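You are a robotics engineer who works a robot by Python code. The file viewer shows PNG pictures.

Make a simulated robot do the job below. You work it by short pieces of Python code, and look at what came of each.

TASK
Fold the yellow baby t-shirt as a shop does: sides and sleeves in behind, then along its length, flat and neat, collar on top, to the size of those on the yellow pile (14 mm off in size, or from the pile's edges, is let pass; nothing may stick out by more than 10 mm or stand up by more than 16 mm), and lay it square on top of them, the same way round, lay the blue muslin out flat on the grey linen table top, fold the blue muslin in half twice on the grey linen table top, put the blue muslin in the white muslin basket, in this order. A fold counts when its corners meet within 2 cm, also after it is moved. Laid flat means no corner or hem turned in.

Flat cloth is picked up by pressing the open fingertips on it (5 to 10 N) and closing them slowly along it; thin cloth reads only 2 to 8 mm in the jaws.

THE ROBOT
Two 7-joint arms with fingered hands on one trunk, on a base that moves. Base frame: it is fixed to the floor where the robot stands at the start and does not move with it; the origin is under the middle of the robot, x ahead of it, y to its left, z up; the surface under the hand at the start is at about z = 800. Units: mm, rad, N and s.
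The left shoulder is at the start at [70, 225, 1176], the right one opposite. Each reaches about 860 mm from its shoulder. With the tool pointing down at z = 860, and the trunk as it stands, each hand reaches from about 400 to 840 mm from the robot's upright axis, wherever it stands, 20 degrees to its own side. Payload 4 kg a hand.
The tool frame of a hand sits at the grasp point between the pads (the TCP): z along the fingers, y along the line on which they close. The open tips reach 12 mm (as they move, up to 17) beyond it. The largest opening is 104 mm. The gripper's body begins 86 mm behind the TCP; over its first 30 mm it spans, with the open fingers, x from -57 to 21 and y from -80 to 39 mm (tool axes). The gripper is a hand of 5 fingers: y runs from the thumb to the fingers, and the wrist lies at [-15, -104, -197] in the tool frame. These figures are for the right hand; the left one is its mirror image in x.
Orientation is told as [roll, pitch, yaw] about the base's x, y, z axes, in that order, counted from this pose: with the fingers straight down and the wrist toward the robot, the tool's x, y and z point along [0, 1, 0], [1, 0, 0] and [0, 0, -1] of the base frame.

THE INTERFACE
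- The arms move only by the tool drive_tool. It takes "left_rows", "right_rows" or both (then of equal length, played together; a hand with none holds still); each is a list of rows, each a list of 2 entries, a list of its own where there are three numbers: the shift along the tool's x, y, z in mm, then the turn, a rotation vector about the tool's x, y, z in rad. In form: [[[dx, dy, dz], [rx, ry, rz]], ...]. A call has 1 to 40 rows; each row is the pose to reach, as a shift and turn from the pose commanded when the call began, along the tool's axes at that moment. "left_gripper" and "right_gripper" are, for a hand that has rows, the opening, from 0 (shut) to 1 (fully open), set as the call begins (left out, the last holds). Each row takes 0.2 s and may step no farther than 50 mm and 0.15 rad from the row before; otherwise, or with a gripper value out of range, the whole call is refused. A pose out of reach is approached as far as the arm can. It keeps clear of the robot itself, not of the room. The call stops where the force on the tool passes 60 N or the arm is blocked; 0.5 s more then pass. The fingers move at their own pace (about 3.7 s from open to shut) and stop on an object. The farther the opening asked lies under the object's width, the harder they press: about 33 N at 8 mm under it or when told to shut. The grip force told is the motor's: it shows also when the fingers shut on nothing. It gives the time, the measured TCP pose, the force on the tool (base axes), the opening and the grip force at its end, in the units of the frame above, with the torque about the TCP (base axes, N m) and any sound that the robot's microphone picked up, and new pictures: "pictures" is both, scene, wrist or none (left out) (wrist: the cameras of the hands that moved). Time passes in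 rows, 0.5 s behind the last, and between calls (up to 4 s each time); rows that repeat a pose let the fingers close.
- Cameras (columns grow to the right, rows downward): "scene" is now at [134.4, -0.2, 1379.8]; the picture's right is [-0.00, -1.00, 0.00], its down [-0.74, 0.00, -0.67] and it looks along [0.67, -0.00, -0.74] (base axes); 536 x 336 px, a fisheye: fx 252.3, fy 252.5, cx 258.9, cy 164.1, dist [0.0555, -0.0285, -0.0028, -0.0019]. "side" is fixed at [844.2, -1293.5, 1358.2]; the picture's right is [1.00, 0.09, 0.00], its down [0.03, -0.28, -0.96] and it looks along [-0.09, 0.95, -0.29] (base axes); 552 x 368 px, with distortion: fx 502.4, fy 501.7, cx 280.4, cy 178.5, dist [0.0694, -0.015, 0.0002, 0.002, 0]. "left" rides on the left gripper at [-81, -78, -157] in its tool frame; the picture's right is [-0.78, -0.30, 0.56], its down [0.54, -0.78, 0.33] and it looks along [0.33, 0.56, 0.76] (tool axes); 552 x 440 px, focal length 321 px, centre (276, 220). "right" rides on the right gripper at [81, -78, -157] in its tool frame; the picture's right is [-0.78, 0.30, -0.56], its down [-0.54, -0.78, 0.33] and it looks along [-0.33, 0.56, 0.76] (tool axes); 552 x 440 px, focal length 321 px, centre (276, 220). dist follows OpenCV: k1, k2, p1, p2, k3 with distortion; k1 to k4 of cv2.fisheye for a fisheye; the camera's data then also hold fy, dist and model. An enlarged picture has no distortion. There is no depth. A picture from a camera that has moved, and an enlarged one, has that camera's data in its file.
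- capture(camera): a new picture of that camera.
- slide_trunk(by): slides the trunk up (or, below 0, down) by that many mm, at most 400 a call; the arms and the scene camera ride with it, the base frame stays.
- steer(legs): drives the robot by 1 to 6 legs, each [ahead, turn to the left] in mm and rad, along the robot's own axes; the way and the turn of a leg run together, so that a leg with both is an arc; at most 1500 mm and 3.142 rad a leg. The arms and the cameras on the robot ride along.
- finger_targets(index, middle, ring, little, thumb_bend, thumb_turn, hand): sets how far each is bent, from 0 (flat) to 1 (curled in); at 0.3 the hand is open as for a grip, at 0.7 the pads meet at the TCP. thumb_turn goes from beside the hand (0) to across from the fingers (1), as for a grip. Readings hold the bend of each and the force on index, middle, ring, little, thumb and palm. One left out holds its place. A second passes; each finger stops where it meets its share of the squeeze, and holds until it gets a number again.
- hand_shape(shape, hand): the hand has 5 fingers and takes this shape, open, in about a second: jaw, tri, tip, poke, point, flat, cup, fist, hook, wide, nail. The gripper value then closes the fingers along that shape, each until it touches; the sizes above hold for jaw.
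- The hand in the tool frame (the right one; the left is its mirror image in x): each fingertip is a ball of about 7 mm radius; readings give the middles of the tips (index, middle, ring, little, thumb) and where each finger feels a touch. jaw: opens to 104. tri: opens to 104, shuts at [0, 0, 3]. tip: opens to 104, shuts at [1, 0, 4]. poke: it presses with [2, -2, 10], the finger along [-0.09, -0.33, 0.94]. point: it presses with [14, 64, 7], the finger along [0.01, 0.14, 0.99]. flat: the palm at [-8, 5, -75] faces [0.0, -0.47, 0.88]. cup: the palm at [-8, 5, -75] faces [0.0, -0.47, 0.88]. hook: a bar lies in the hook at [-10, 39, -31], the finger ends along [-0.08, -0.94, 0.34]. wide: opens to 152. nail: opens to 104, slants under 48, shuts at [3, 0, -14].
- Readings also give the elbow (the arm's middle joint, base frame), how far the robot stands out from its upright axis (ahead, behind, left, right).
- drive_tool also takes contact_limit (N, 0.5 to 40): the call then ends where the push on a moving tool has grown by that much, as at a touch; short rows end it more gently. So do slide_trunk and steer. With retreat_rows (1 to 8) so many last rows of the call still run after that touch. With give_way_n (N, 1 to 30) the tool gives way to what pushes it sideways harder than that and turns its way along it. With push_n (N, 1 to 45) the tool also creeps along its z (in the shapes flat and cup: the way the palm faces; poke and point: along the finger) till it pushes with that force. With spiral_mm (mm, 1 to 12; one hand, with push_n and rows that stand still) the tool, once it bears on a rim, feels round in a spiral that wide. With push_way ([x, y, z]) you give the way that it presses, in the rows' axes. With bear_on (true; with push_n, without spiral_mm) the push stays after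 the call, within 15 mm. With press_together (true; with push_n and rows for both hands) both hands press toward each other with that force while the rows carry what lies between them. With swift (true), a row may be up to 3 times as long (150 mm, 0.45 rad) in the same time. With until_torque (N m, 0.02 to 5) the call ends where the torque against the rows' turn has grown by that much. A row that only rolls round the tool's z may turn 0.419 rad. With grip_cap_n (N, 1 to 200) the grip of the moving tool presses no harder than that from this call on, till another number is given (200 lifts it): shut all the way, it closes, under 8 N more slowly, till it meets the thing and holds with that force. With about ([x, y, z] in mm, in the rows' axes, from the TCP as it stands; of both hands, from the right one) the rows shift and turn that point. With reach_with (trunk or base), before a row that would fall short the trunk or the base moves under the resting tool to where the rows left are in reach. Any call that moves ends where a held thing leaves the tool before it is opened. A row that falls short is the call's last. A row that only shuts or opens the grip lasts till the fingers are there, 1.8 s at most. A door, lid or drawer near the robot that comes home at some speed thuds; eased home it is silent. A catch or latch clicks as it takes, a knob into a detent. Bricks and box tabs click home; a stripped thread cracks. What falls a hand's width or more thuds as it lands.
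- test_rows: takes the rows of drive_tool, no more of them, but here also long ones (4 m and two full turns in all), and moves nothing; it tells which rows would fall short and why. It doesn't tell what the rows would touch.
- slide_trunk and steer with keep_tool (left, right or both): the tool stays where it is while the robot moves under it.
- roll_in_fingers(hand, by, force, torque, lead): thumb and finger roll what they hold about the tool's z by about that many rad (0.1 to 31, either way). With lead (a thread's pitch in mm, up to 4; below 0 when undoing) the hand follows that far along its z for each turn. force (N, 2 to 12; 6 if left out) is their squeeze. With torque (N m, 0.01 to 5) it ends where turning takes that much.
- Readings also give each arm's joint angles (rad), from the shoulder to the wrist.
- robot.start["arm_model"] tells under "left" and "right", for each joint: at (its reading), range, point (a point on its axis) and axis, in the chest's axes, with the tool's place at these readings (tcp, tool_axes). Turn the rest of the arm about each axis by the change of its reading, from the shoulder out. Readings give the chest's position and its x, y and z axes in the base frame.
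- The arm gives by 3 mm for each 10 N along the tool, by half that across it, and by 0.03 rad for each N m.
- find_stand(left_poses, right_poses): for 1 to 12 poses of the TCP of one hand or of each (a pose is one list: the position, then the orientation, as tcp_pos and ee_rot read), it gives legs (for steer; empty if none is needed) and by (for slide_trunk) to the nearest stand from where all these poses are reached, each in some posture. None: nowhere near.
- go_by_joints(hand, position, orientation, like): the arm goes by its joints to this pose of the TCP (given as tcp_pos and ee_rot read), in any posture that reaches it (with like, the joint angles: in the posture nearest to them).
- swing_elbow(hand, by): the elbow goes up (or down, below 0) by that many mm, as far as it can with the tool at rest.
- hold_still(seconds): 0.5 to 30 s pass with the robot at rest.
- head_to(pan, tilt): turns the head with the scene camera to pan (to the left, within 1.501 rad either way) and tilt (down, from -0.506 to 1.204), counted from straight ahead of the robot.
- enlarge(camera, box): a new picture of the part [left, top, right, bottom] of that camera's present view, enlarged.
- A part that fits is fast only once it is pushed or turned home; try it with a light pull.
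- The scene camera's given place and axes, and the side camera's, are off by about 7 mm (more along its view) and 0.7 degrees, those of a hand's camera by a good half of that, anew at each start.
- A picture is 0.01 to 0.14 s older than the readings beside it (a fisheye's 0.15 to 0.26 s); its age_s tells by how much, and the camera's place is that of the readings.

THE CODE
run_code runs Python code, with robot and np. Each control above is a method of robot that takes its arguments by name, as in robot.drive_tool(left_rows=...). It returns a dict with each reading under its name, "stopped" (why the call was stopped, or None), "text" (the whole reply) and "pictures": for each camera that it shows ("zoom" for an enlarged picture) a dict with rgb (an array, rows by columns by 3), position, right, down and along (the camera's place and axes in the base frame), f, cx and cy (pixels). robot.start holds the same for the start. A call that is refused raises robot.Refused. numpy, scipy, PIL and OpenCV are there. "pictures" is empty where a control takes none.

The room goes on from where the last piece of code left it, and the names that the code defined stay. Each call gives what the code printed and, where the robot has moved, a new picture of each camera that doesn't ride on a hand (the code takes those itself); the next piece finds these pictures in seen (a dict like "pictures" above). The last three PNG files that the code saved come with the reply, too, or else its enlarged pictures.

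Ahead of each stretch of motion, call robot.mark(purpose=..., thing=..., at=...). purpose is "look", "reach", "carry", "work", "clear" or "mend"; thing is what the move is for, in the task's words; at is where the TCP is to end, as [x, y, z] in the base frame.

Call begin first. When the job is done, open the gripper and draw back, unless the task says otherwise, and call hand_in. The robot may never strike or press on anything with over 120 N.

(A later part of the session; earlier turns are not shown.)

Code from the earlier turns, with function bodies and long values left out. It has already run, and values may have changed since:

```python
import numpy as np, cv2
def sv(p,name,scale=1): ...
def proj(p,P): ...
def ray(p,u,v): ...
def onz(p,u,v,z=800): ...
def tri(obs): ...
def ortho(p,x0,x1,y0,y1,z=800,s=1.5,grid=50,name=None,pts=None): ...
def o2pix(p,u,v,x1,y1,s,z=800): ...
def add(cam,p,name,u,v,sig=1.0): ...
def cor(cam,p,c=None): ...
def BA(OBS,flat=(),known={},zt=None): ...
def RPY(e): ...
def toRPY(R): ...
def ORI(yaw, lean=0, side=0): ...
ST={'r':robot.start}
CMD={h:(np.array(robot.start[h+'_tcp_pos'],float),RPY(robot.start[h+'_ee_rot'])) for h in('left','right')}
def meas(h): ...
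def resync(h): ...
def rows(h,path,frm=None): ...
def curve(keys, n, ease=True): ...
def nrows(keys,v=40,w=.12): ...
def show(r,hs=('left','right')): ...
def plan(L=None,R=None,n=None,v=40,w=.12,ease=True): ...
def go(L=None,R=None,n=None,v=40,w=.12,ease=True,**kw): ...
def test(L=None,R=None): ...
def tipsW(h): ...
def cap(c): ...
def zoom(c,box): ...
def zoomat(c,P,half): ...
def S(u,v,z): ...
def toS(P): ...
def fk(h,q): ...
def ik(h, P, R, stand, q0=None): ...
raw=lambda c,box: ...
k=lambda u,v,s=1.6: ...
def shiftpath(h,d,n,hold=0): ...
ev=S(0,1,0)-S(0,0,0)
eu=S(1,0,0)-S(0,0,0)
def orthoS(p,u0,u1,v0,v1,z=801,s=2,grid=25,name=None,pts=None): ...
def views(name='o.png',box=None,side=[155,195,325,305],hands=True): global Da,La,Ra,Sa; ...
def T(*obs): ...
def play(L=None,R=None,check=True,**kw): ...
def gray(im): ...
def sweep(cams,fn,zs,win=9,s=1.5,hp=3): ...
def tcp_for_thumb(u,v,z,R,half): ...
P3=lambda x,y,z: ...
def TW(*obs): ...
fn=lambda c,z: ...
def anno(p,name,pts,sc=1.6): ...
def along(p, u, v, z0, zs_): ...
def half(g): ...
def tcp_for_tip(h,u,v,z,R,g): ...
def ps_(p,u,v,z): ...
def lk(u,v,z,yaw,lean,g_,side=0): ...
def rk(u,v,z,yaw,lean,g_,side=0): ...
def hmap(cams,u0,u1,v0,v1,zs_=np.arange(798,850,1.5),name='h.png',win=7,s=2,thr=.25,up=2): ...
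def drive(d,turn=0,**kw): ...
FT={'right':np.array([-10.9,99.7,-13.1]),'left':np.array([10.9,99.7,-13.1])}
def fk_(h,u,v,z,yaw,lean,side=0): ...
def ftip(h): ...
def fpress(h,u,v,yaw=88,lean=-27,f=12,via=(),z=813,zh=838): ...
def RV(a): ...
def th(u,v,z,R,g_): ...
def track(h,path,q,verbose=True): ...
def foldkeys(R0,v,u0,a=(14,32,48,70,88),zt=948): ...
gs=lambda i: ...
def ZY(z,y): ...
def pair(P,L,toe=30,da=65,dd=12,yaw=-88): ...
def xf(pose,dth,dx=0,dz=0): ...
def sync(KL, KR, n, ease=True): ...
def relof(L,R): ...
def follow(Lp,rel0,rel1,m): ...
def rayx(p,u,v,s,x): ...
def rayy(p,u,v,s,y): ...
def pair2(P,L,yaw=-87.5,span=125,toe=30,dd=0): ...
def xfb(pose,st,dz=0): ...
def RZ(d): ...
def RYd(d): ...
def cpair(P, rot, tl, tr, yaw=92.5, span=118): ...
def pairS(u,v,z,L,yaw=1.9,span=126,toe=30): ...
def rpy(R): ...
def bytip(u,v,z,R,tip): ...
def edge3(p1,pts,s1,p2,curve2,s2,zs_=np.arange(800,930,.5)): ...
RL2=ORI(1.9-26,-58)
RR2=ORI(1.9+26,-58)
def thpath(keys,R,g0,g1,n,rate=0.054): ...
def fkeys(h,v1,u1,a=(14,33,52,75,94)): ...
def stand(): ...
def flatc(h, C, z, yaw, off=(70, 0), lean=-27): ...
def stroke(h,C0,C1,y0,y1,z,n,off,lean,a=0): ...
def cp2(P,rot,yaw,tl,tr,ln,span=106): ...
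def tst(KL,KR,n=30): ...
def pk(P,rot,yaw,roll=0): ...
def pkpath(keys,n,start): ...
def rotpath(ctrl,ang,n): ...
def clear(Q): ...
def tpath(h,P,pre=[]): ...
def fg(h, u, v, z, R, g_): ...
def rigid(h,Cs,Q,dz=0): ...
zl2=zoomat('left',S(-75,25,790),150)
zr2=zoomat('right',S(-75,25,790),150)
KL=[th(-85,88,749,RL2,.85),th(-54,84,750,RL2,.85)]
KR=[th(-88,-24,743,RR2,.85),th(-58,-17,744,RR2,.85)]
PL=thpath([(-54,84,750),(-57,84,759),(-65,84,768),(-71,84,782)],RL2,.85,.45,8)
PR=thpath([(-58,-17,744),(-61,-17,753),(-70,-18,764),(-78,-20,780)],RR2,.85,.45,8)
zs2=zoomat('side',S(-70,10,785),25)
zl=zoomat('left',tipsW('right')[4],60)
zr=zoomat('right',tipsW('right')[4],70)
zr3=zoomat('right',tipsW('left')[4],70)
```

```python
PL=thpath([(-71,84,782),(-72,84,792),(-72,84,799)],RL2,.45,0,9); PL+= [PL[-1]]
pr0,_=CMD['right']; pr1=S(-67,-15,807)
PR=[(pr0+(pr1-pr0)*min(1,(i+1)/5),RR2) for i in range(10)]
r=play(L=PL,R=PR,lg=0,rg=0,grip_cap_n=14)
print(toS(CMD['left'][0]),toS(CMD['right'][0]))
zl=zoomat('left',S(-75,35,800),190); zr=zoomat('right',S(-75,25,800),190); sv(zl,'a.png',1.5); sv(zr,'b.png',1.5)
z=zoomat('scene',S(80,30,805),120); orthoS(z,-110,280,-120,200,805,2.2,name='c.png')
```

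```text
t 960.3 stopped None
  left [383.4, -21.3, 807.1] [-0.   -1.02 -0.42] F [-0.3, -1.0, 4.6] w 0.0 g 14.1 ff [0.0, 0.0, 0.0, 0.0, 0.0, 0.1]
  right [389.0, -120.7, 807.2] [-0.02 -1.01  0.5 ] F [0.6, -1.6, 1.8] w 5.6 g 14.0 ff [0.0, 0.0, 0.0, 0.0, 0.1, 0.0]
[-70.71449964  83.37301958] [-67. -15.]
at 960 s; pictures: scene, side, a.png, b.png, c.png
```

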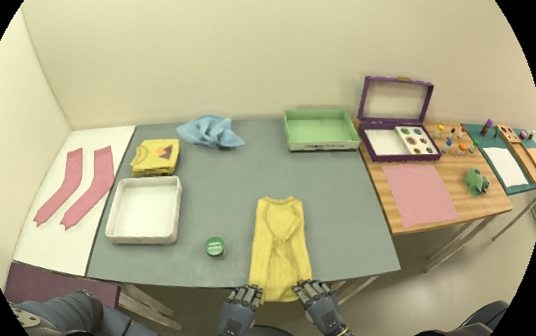

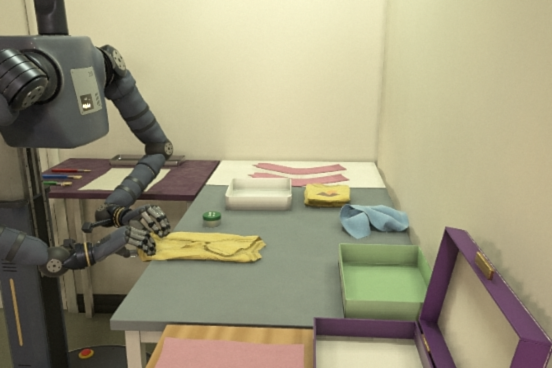

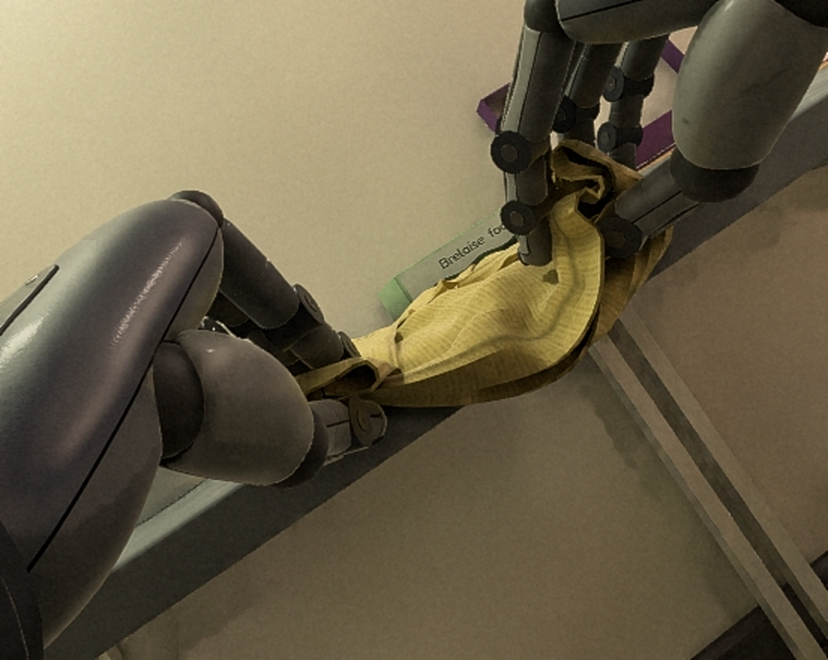

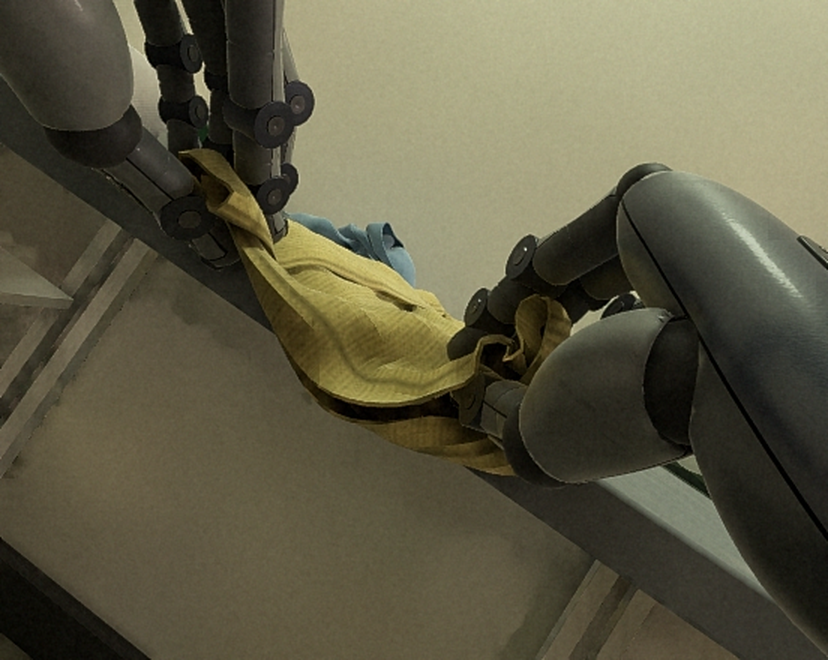

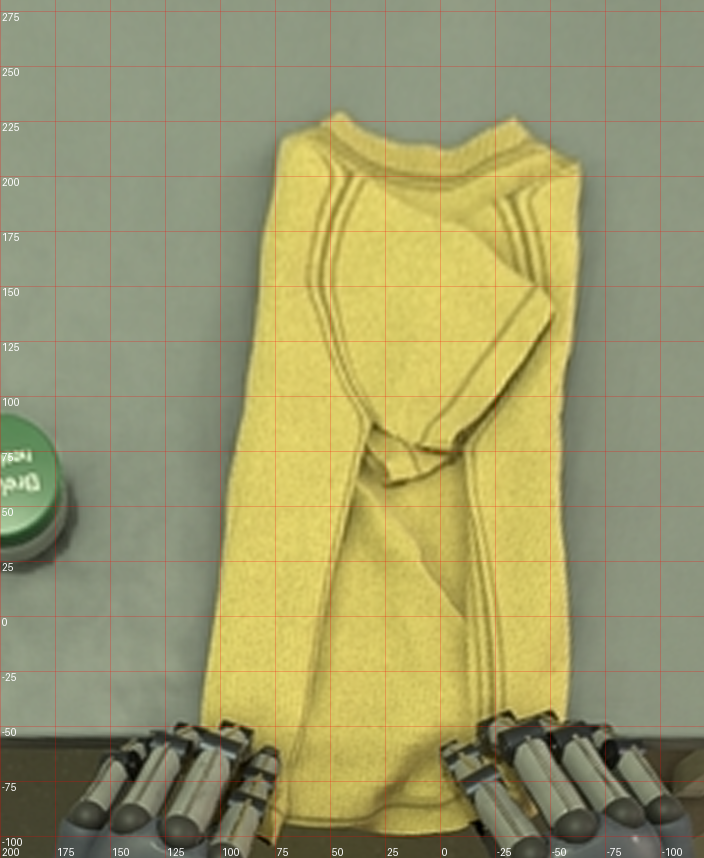

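```python
pl0,Rl0=CMD['left']; pr0,Rr0=CMD['right']
for dl,dr,tl,tr in [(0,30,0,0),(-4,36,0,0),(-4,36,-4,8),(-4,44,-6,12)]:
    print(dl,dr,tl,tr,tst([(pl0+dl*ev+[0,0,15],RZ(tl)@Rl0)],[(pr0+dr*ev+[0,0,20],RZ(tr)@Rr0)],6))
```

```text
0 30 0 0 ['every row is in reach']
-4 36 0 0 ['every row is in reach']
-4 36 -4 8 ['every row is in reach']
-4 44 -6 12 ['every row is in reach']
at 960 s; pictures: scene, side
```

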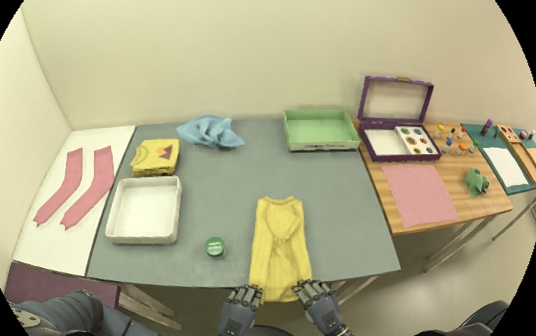

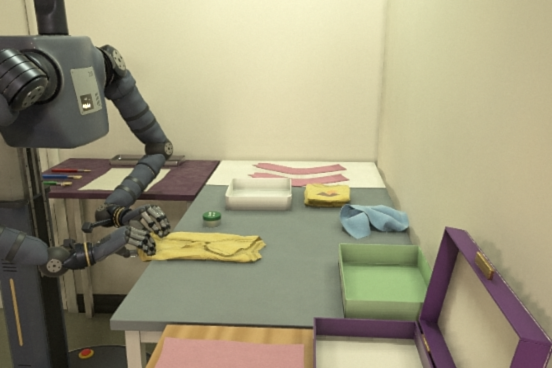

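```python
KL=[(pl0-10*ev+[0,0,14]+1*eu,RZ(-4)@Rl0)]; KR=[(pr0+28*ev+[0,0,20]+1*eu,RZ(8)@Rr0)]
robot.mark(purpose='work',thing='yellow baby t-shirt',at=KR[0][0].tolist())
r=play(**sync(KL,KR,7))
zl=zoomat('left',S(-75,35,810),190); zr=zoomat('right',S(-75,35,810),190); sv(zl,'a.png',1.5); sv(zr,'b.png',1.5)
z=zoomat('scene',S(80,30,805),120); orthoS(z,-110,280,-120,200,805,2.2,name='c.png')
```

```text
t 962.2 stopped None
  left [385.2, -30.8, 820.5] [-0.   -1.01 -0.48] F [-1.6, 0.4, 1.2] w 0.0 g 14.0 ff [0.0, 0.0, 0.1, 0.0, 0.0, 0.0]
  right [389.9, -92.7, 826.3] [-0.01 -1.    0.63] F [-0.9, -1.5, -0.7] w 5.6 g 14.2 ff [0.0, 0.0, 0.0, 0.0, 0.1, 0.0]
at 962 s; pictures: scene, side, a.png, b.png, c.png
```

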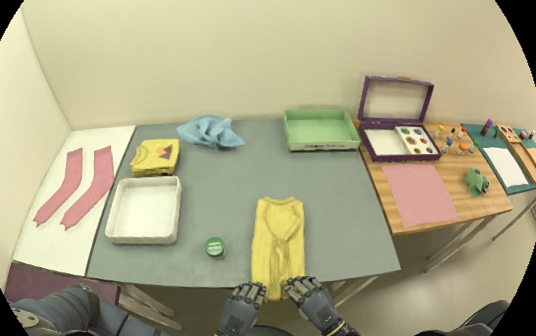

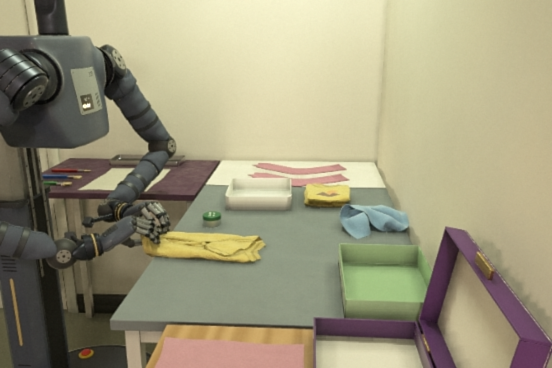

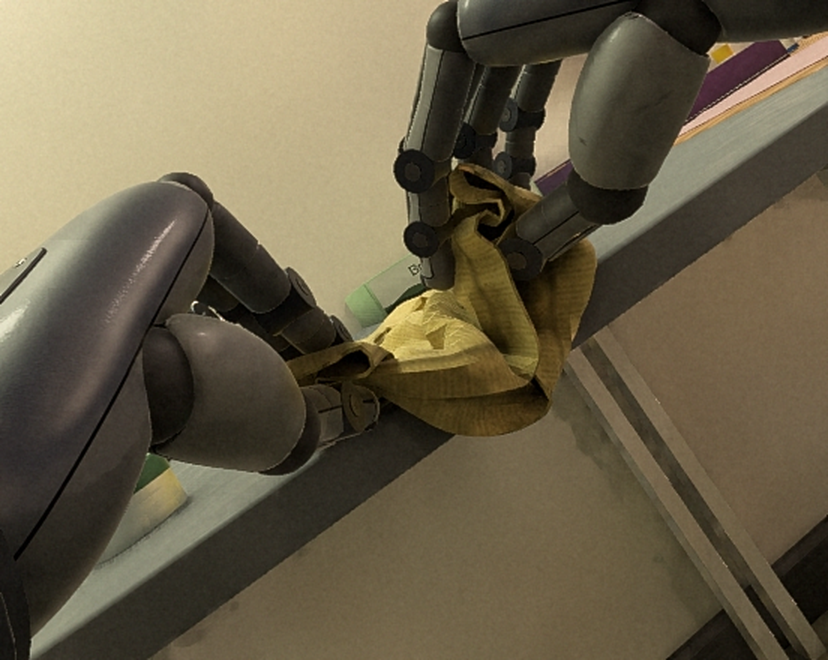

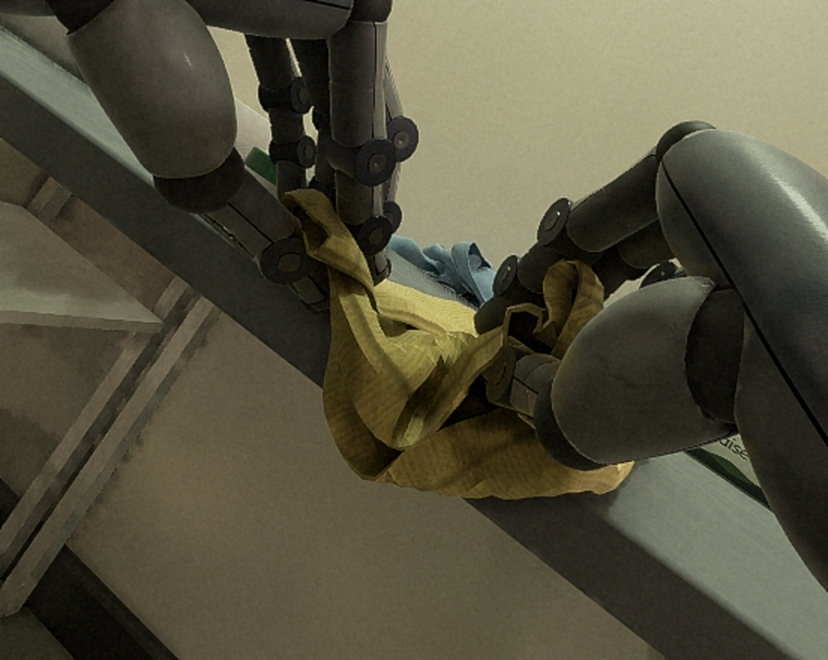

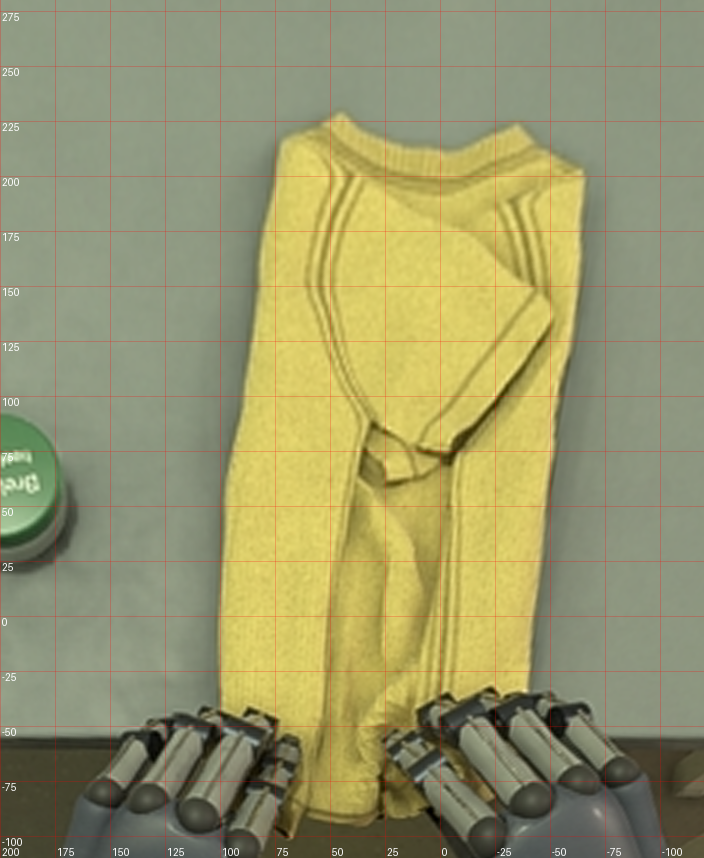

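```python
ax=-6.5; n_=np.array([np.cos(np.radians(ax)),np.sin(np.radians(ax))]); m_=np.array([-n_[1],n_[0]]); F_=np.array([51.,24.])
def arck(h,L,t1,Lf):
    p,R0=CMD[h]; q=toS(p)-F_; t0=q@m_; K=[]
    for ph,rot,w,r_ in [(32,14,.25,L-4),(62,33,.5,L-6),(92,52,.75,L-8),(130,75,.95,Lf+2),(161,94,1,None)]:
        t=t0+(t1-t0)*w
        if r_ is None: d,z_=Lf-3,843
        else: d,z_=-r_*np.cos(np.radians(ph)),808+r_*np.sin(np.radians(ph))
        uv=F_+d*n_+t*m_; K.append((S(*uv,z_),RZ(ax*w)@RV(rot)@RZ(1.5*w)@R0))
    return K
KL=arck('left',126,45.5,115); KR=arck('right',116,-22.5,102)
for a,b in zip(KL,KR): print(toS(a[0]).round(0),round(a[0][2]),toS(b[0]).round(0),round(b[0][2]))
print(tst(KL,KR,24))
robot.mark(purpose='work',thing='yellow baby t-shirt',at=KR[-1][0].tolist())
r=play(**sync(KL,KR,24))
z=zoomat('scene',S(130,20,815),80); orthoS(z,0,280,-120,160,815,2.6,name='c.png')
zs2=zoomat('side',S(135,20,820),42); sv(zs2,'b.png',1.5)
pl=cap('left'); pr=cap('right'); sv(np.hstack([pl['rgb'],pr['rgb']]),'a.png',1.3)
```

```text
[-48.  73.] 873 [-46.  11.] 867
[-0. 71.] 914 [-3.  7.] 905
[60. 66.] 926 [52.  1.] 916
[131.  60.] 898 [115.  -6.] 888
[167.  57.] 843 [147. -10.] 843
['every row is in reach']
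t 967.6 stopped None
  left [623.3, -40.2, 842.0] [-0.59  0.55 -0.38] F [0.0, 1.0, -0.3] w 0.0 g 14.5 ff [0.0, 0.1, 0.1, 0.0, 0.1, 0.1]
  right [603.5, -108.6, 842.0] [0.72 0.52 0.28] F [-0.1, -0.8, 1.7] w 5.2 g 14.7 ff [0.1, 0.1, 0.0, 0.1, 0.0, 0.1]
at 968 s; pictures: scene, side, c.png, b.png, a.png
```

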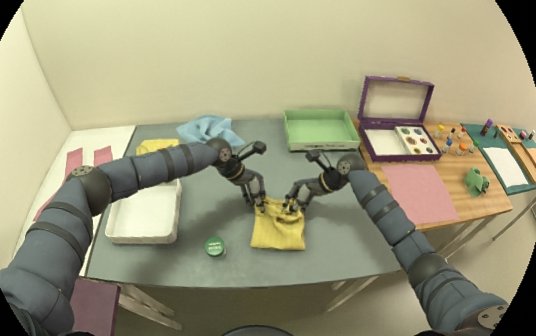

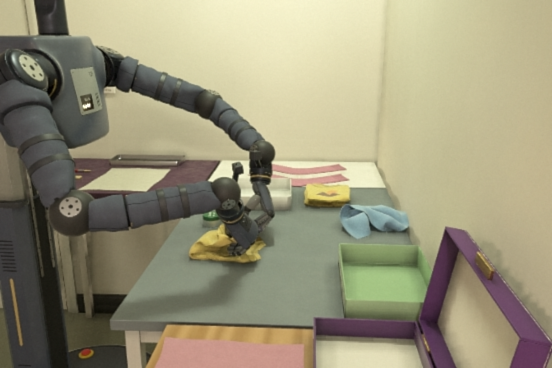

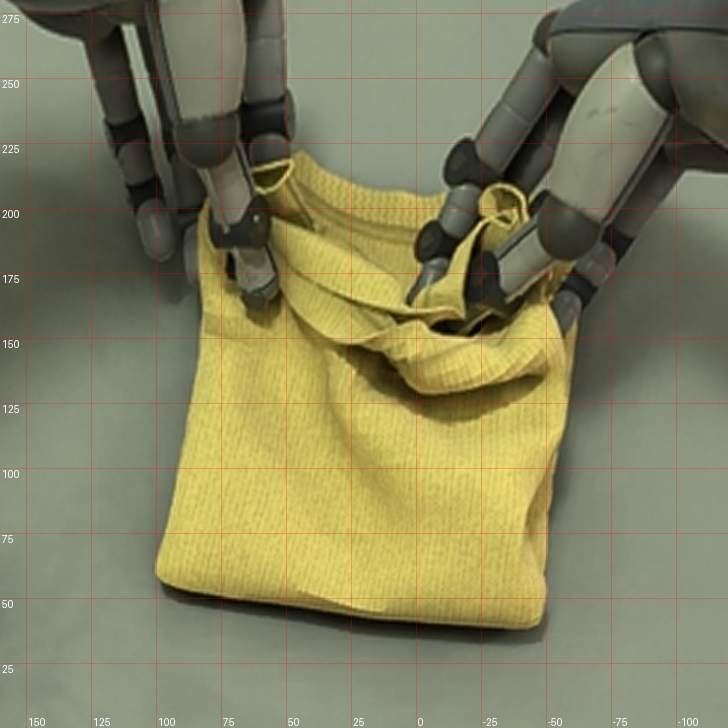

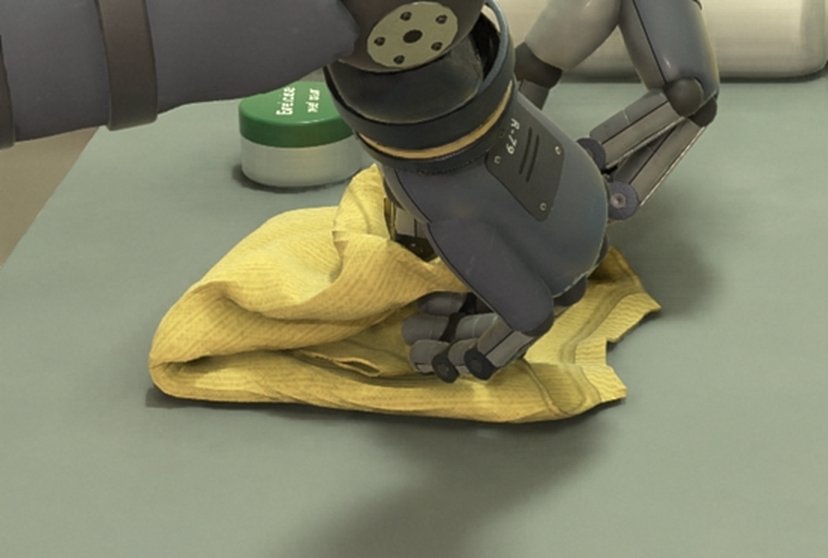

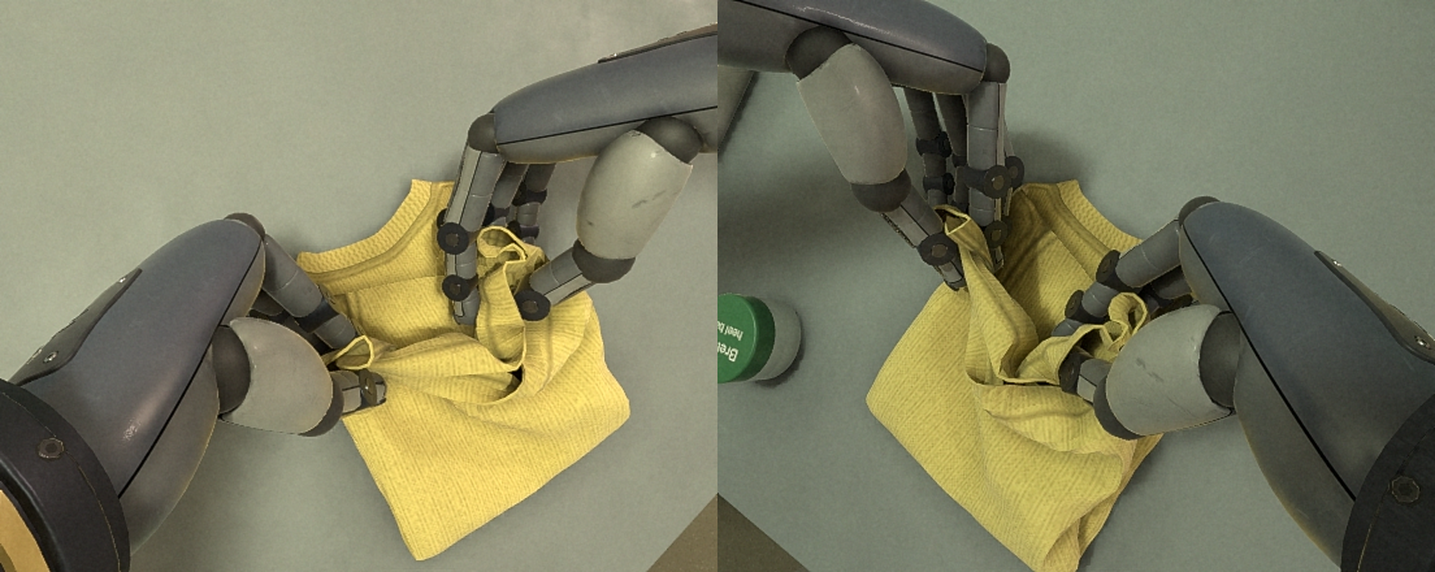

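```python
pl0,Rl0=CMD['left']; pr0,Rr0=CMD['right']
KL=[(pl0+1*eu+[0,0,-7],Rl0)]; KR=[(pr0+3*eu-20*ev+[0,0,-6],Rr0)]
robot.mark(purpose='work',thing='yellow baby t-shirt',at=KR[0][0].tolist())
r=play(**sync(KL,KR,6))
z=zoomat('scene',S(130,20,815),80); orthoS(z,0,280,-120,160,815,2.6,name='c.png')
zs2=zoomat('side',S(135,20,820),42); sv(zs2,'b.png',1.5)
zl=zoomat('left',S(140,10,830),130); zr=zoomat('right',S(140,20,830),130); sv(zl,'a.png',1.5)
```

```text
t 969.5 stopped None
  left [624.4, -40.6, 835.0] [-0.6   0.55 -0.38] F [-0.4, 0.6, 0.0] w 0.0 g 13.8 ff [0.1, 0.0, 0.1, 0.0, 0.0, 0.1]
  right [606.6, -129.1, 835.4] [0.72 0.52 0.28] F [1.0, -1.0, -0.3] w 5.2 g 13.7 ff [0.0, 0.0, 0.1, 0.1, 0.1, 0.0]
at 970 s; pictures: scene, side, c.png, b.png, a.png
```

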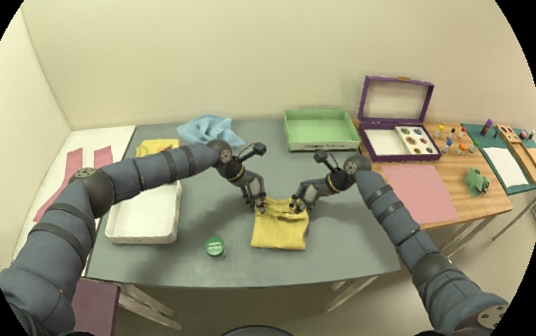

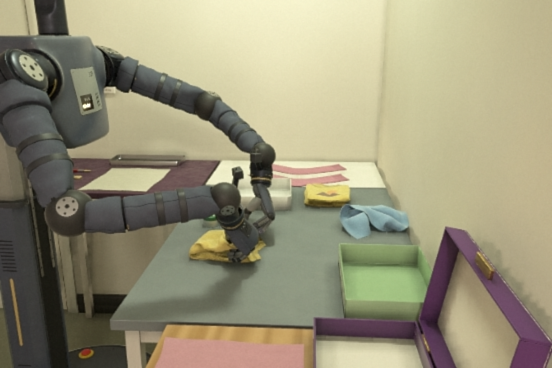

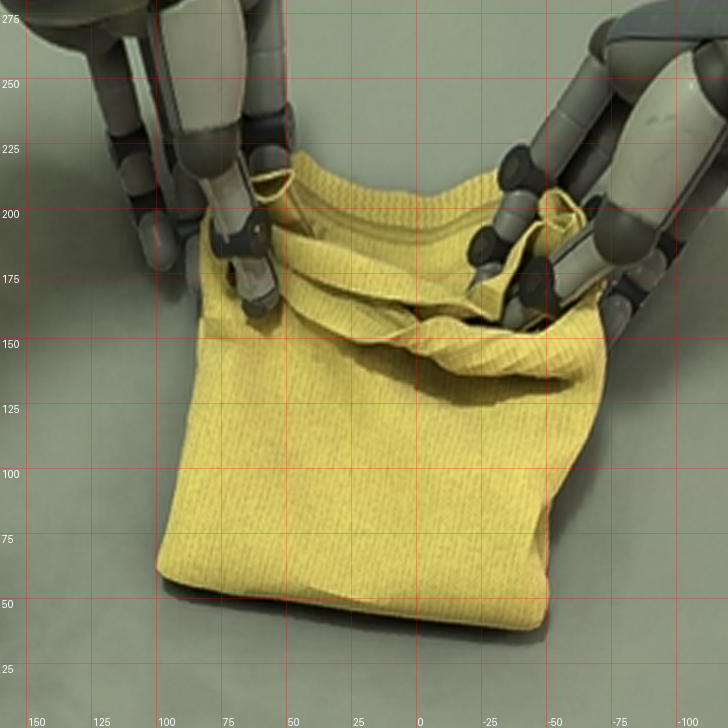

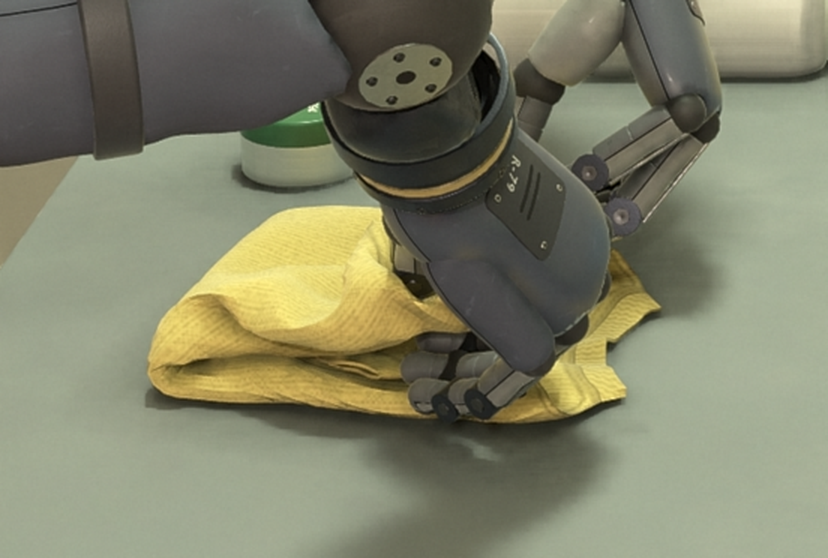

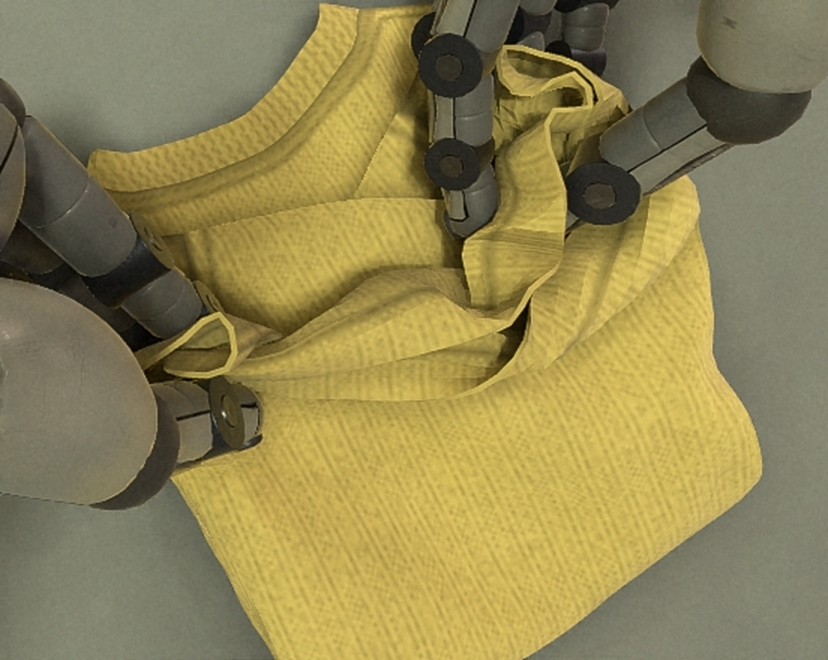

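```python
pl0,Rl0=CMD['left']; pr0,Rr0=CMD['right']
r=play(**sync([(pl0+[0,0,1],Rl0)],[(pr0+9*ev+[0,0,2],Rr0)],3))
pl0,Rl0=CMD['left']; pr0,Rr0=CMD['right']
robot.mark(purpose='clear',thing='yellow baby t-shirt',at=(pr0+90*eu+[0,0,50]).tolist())
r=play(L=shiftpath('left',[0,0,2],2,1),R=shiftpath('right',[0,0,2],2,1),lg=.16,rg=.2)
KL=[(pl0+30*eu-3*ev+[0,0,2],Rl0),(pl0+58*eu-3*ev+[0,0,8],Rl0),(pl0+75*eu+20*ev+[0,0,50],Rl0)]
KR=[(pr0+34*eu+0*ev+[0,0,2],Rr0),(pr0+68*eu-2*ev+[0,0,8],Rr0),(pr0+90*eu-20*ev+[0,0,50],Rr0)]
print(tst(KL,KR,12))
r=play(**sync(KL,KR,12))
z=zoomat('scene',S(130,20,815),80); orthoS(z,0,280,-120,160,815,2.6,name='c.png')
zs2=zoomat('side',S(135,20,820),42); sv(zs2,'b.png',1.5)
pl=cap('left'); pr=cap('right'); sv(np.hstack([pl['rgb'],pr['rgb']]),'a.png',1.3)
```

```text
t 970.7 stopped None
  left [624.0, -39.8, 836.0] [-0.6   0.56 -0.39] F [-0.3, 0.1, -0.7] w 0.0 g 14.4 ff [0.1, 0.0, 0.0, 0.0, 0.0, 0.0]
  right [606.5, -119.2, 837.0] [0.72 0.52 0.28] F [0.6, -1.5, 0.5] w 5.2 g 14.0 ff [0.0, 0.0, 0.0, 0.0, 0.0, 0.0]
t 971.8 stopped None
  left [624.2, -40.1, 837.8] [-0.6   0.56 -0.38] F [-0.4, 0.4, -1.1] w 16.1 g 0.2 ff [0.0, 0.0, 0.0, 0.1, 0.0, 0.1]
  right [606.8, -119.3, 839.1] [0.72 0.52 0.28] F [0.8, -0.9, 0.8] w 19.6 g 0.0 ff [0.1, 0.1, 0.0, 0.0, 0.0, 0.1]
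['every row is in reach']
t 974.7 stopped None
  left [698.7, -17.3, 886.5] [-0.6   0.55 -0.38] F [-1.0, -0.2, -1.6] w 15.7 g 0.0 ff [0.0, 0.1, 0.1, 0.0, 0.0, 0.0]
  right [697.0, -136.5, 886.7] [0.72 0.52 0.28] F [-0.9, -0.1, -0.3] w 19.9 g 0.1 ff [0.0, 0.0, 0.0, 0.0, 0.0, 0.0]
at 975 s; pictures: scene, side, c.png, b.png, a.png
```

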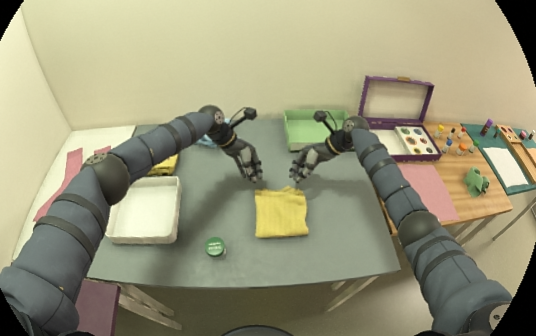

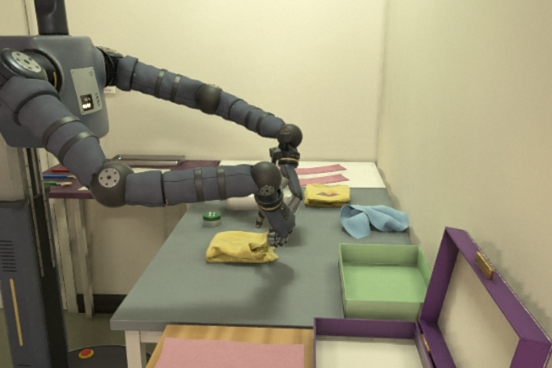

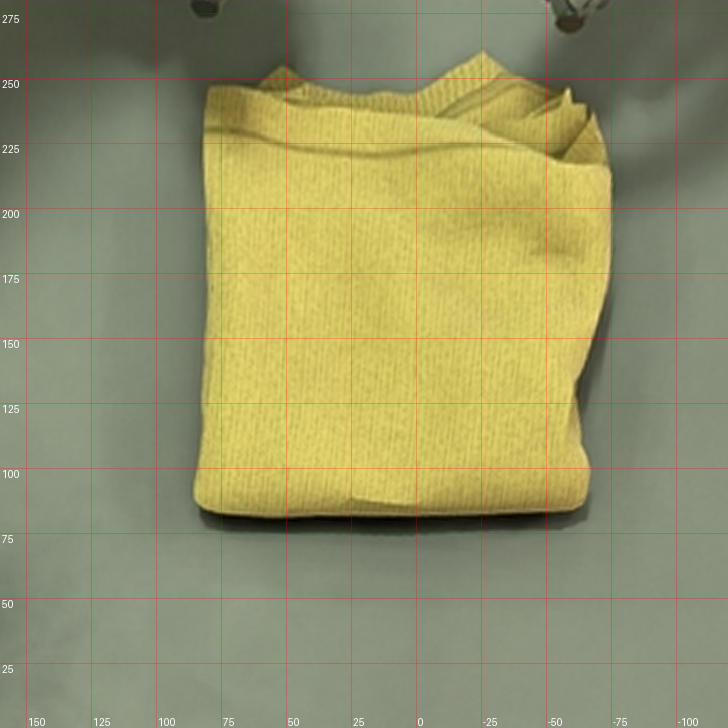

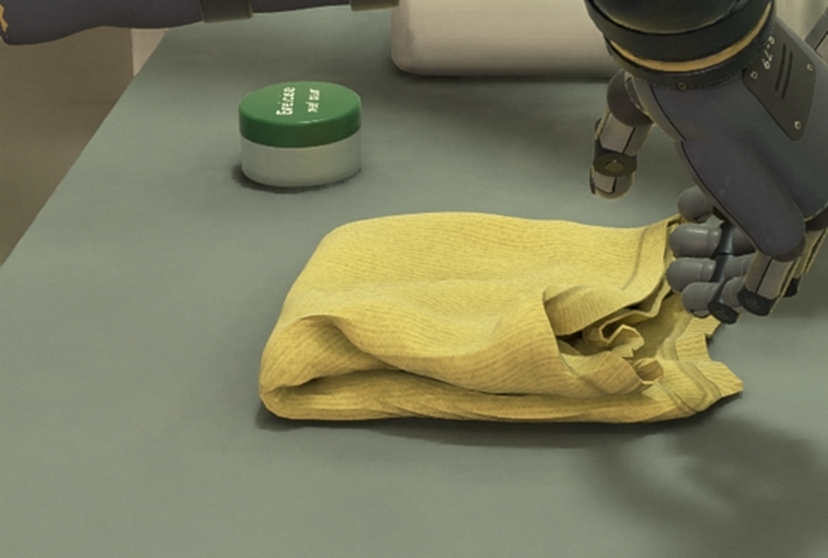

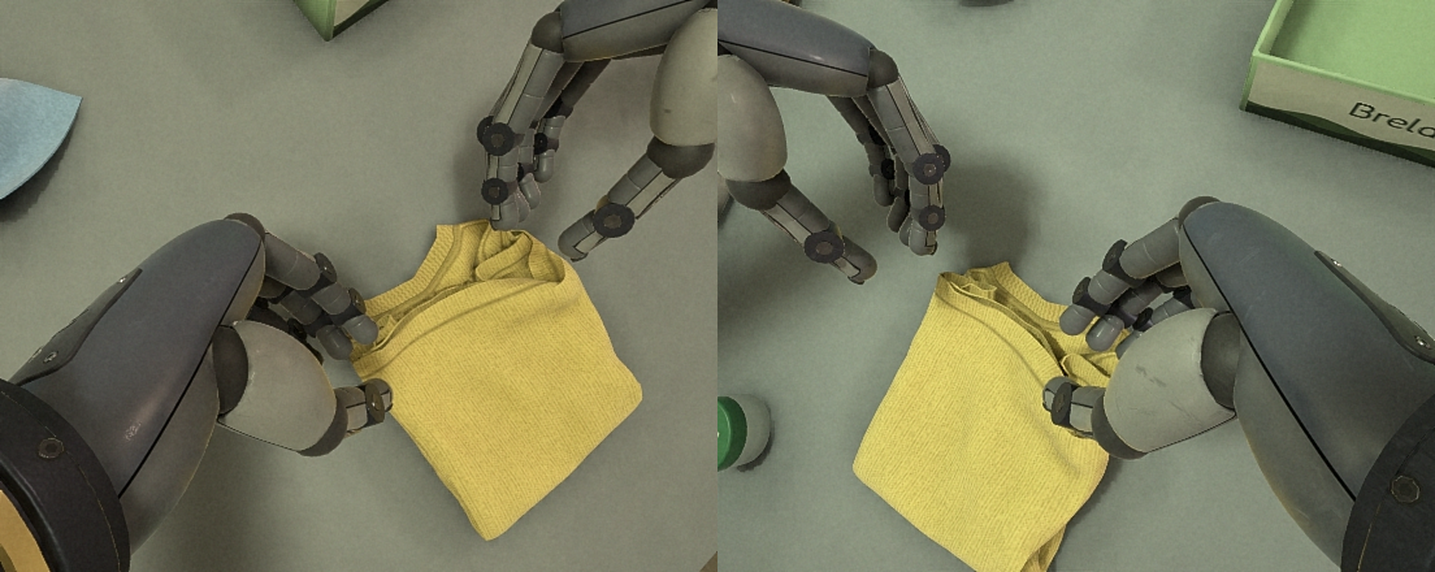

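```python
zl=zoomat('left',S(205,-35,825),75); sv(zl,'a.png',1.5)
zc=zoomat('scene',S(185,-20,820),32); sv(zc,'b.png',1.5)
zs2=zoomat('side',S(190,-30,825),26); sv(zs2,'c.png',1.5)
```

```text
at 975 s; pictures: a.png, b.png, c.png
```

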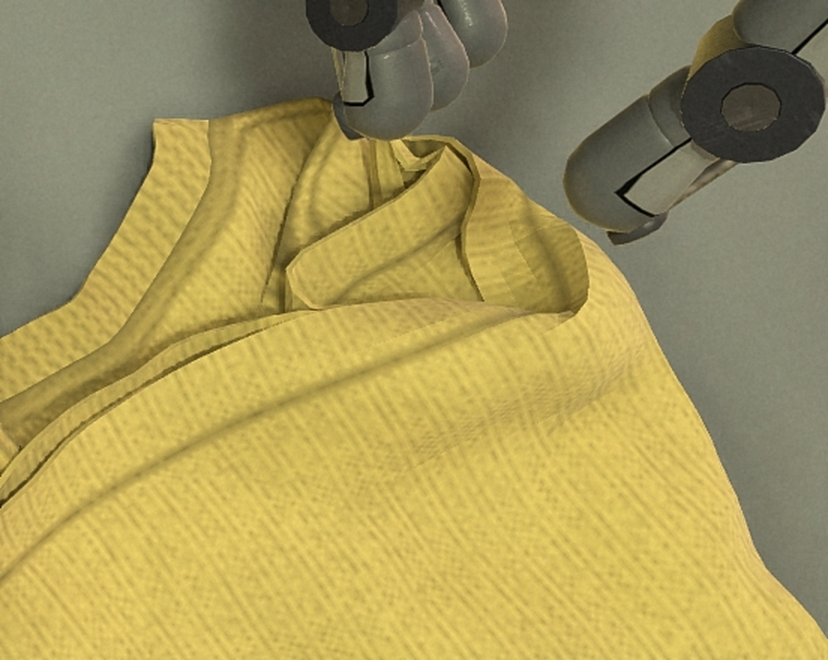

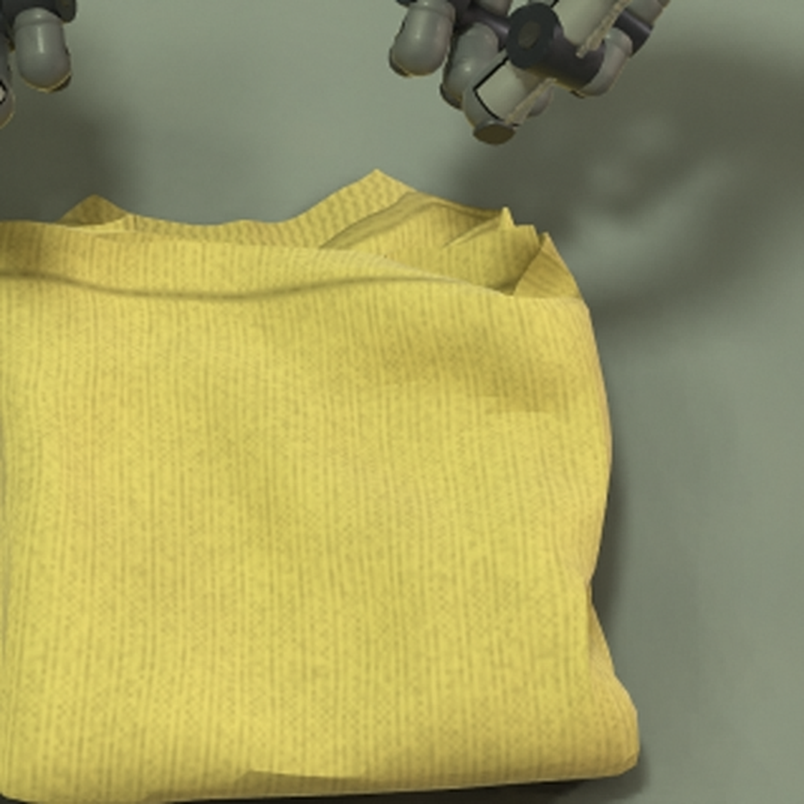

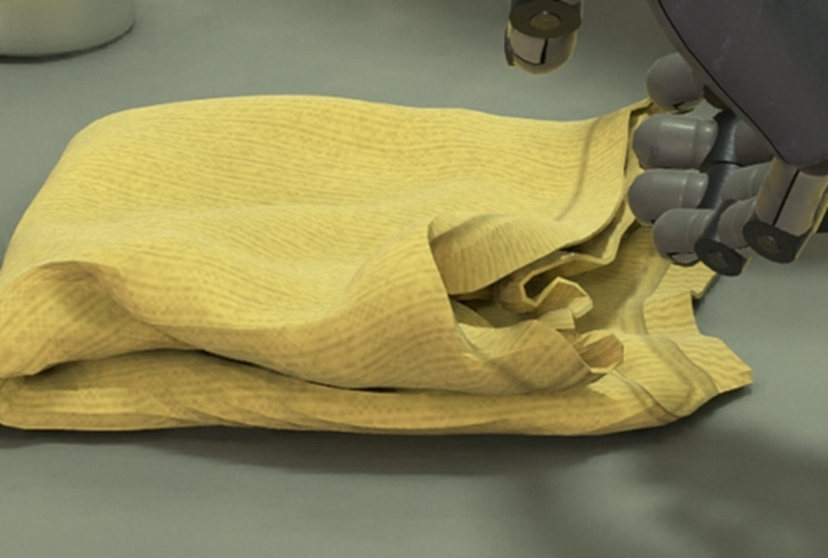

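```python
def ft(u,v,z,yaw,lean): R=ORI(yaw,lean); return (S(u,v,z)-R@FT['right'],R)
st0=ft(160,-42,885,-8,-12)
KR=[(S(215,-45,905),ORI(5,10)),(S(140,-40,905),ORI(-2,-6))]
KL=[(S(200,130,930),ORI(-15,10)),(S(60,165,905),ORI(-22,-22))]
print(tst(KL,KR,16))
robot.mark(purpose='reach',thing='yellow baby t-shirt',at=st0[0].tolist())
r=play(**sync(KL,KR,14),lg=0.5)
r=robot.hand_shape(shape='flat',hand='right'); ST['r']=r
KR=[st0,ft(160,-43,852,-8,-12)]
KL=[(S(-40,155,875),ORI(-26,-32)),(S(-138,160,815),RL2)]
print(tst(KL,KR,14))
r=play(**sync(KL,KR,14),lg=0.85)
print(toS(tipsW('right')).round(0),tipsW('right')[:,2].round(0))
zs2=zoomat('side',S(170,-20,825),36); sv(zs2,'c.png',1.5)
zc=zoomat('scene',S(170,0,820),45); sv(zc,'b.png',1.3)
```

```text
['every row is in reach']
t 978.0 stopped None
  left [512.1, 65.5, 904.5] [ 0.   -0.38 -0.38] F [-0.3, -0.1, 1.7] w 51.1 g 0.0 ff [0.0, 0.0, 0.0, 0.1, 0.1, 0.0]
  right [597.0, -139.0, 903.6] [-0.01 -0.1  -0.04] F [1.0, -1.4, 1.3] w 19.9 g 0.0 ff [0.0, 0.1, 0.0, 0.1, 0.1, 0.0]
['every row is in reach']
t 982.2 stopped None
  left [313.4, 53.0, 814.8] [-0.   -1.01 -0.42] F [-1.3, -1.6, 1.1] w 89.9 g 0.0 ff [0.0, 0.1, 0.0, 0.0, 0.0, 0.0]
  right [520.2, -117.4, 808.7] [-0.01 -0.2  -0.14] F [0.0, -1.3, 0.0] w 95.9 g 0.1 ff [0.0, 0.0, 0.0, 0.0, 0.0, 0.0]
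[[153. -20.]
 [160. -44.]
 [146. -65.]
 [119. -82.]
 [115.  16.]] [853. 848. 852. 860. 865.]
at 982 s; pictures: scene, side, c.png, b.png
```

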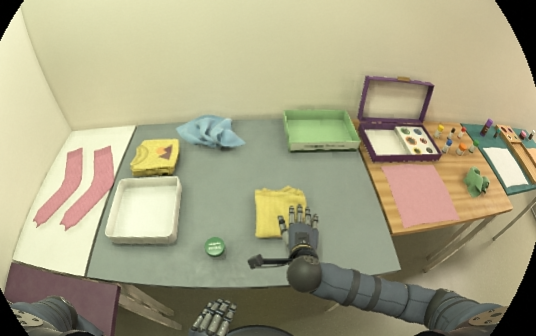

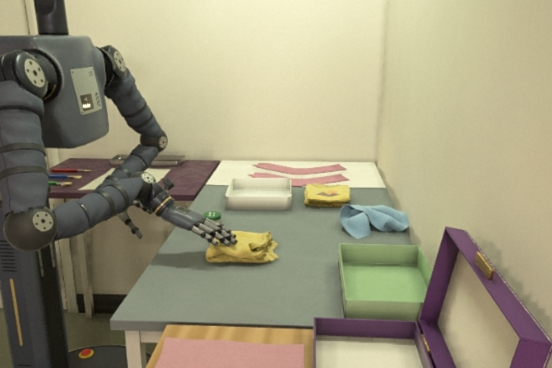

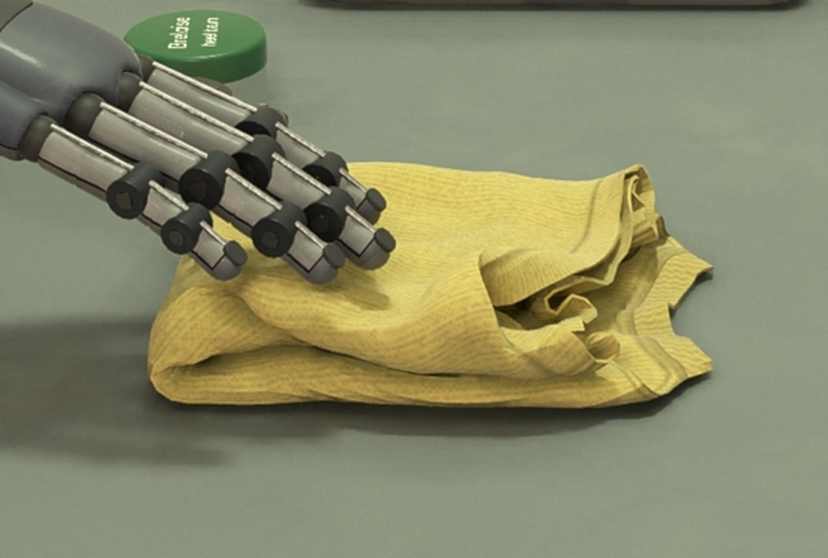

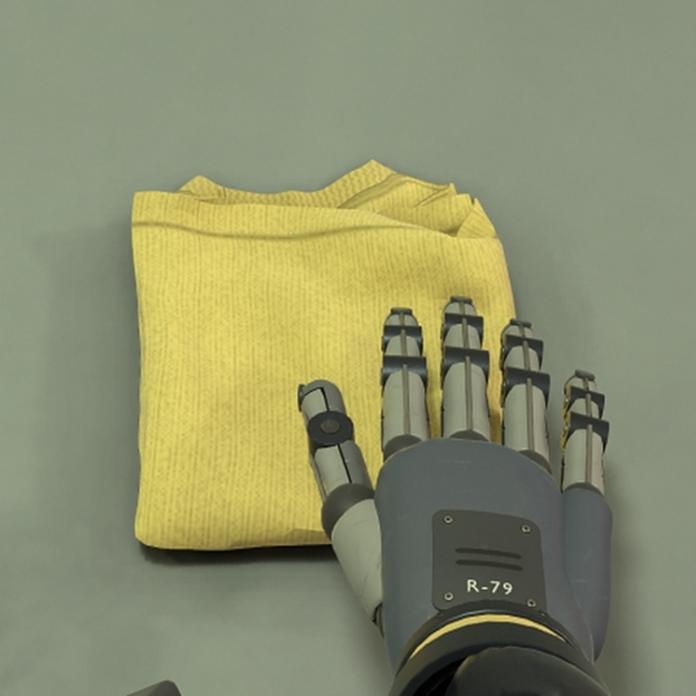

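```python
K=[ft(183,-48,850,-8,-12),ft(212,-45,843,-8,-12),ft(228,-40,836,-8,-12)]
robot.mark(purpose='work',thing='yellow baby t-shirt',at=K[-1][0].tolist())
r=go(R=K,n=10)
zs2=zoomat('side',S(180,-20,825),36); sv(zs2,'c.png',1.5)
zc=zoomat('scene',S(175,0,820),45); sv(zc,'b.png',1.3)
pr=cap('right'); sv(pr,'a.png',1.4)
```

```text
t 984.4 stopped None
  right [588.3, -112.4, 792.2] [-0.01 -0.2  -0.14] F [-0.5, -2.5, 0.8] w 95.9 g 0.0 ff [0.0, 0.0, 0.1, 0.0, 0.0, 0.0]
at 984 s; pictures: scene, side, c.png, b.png, a.png
```

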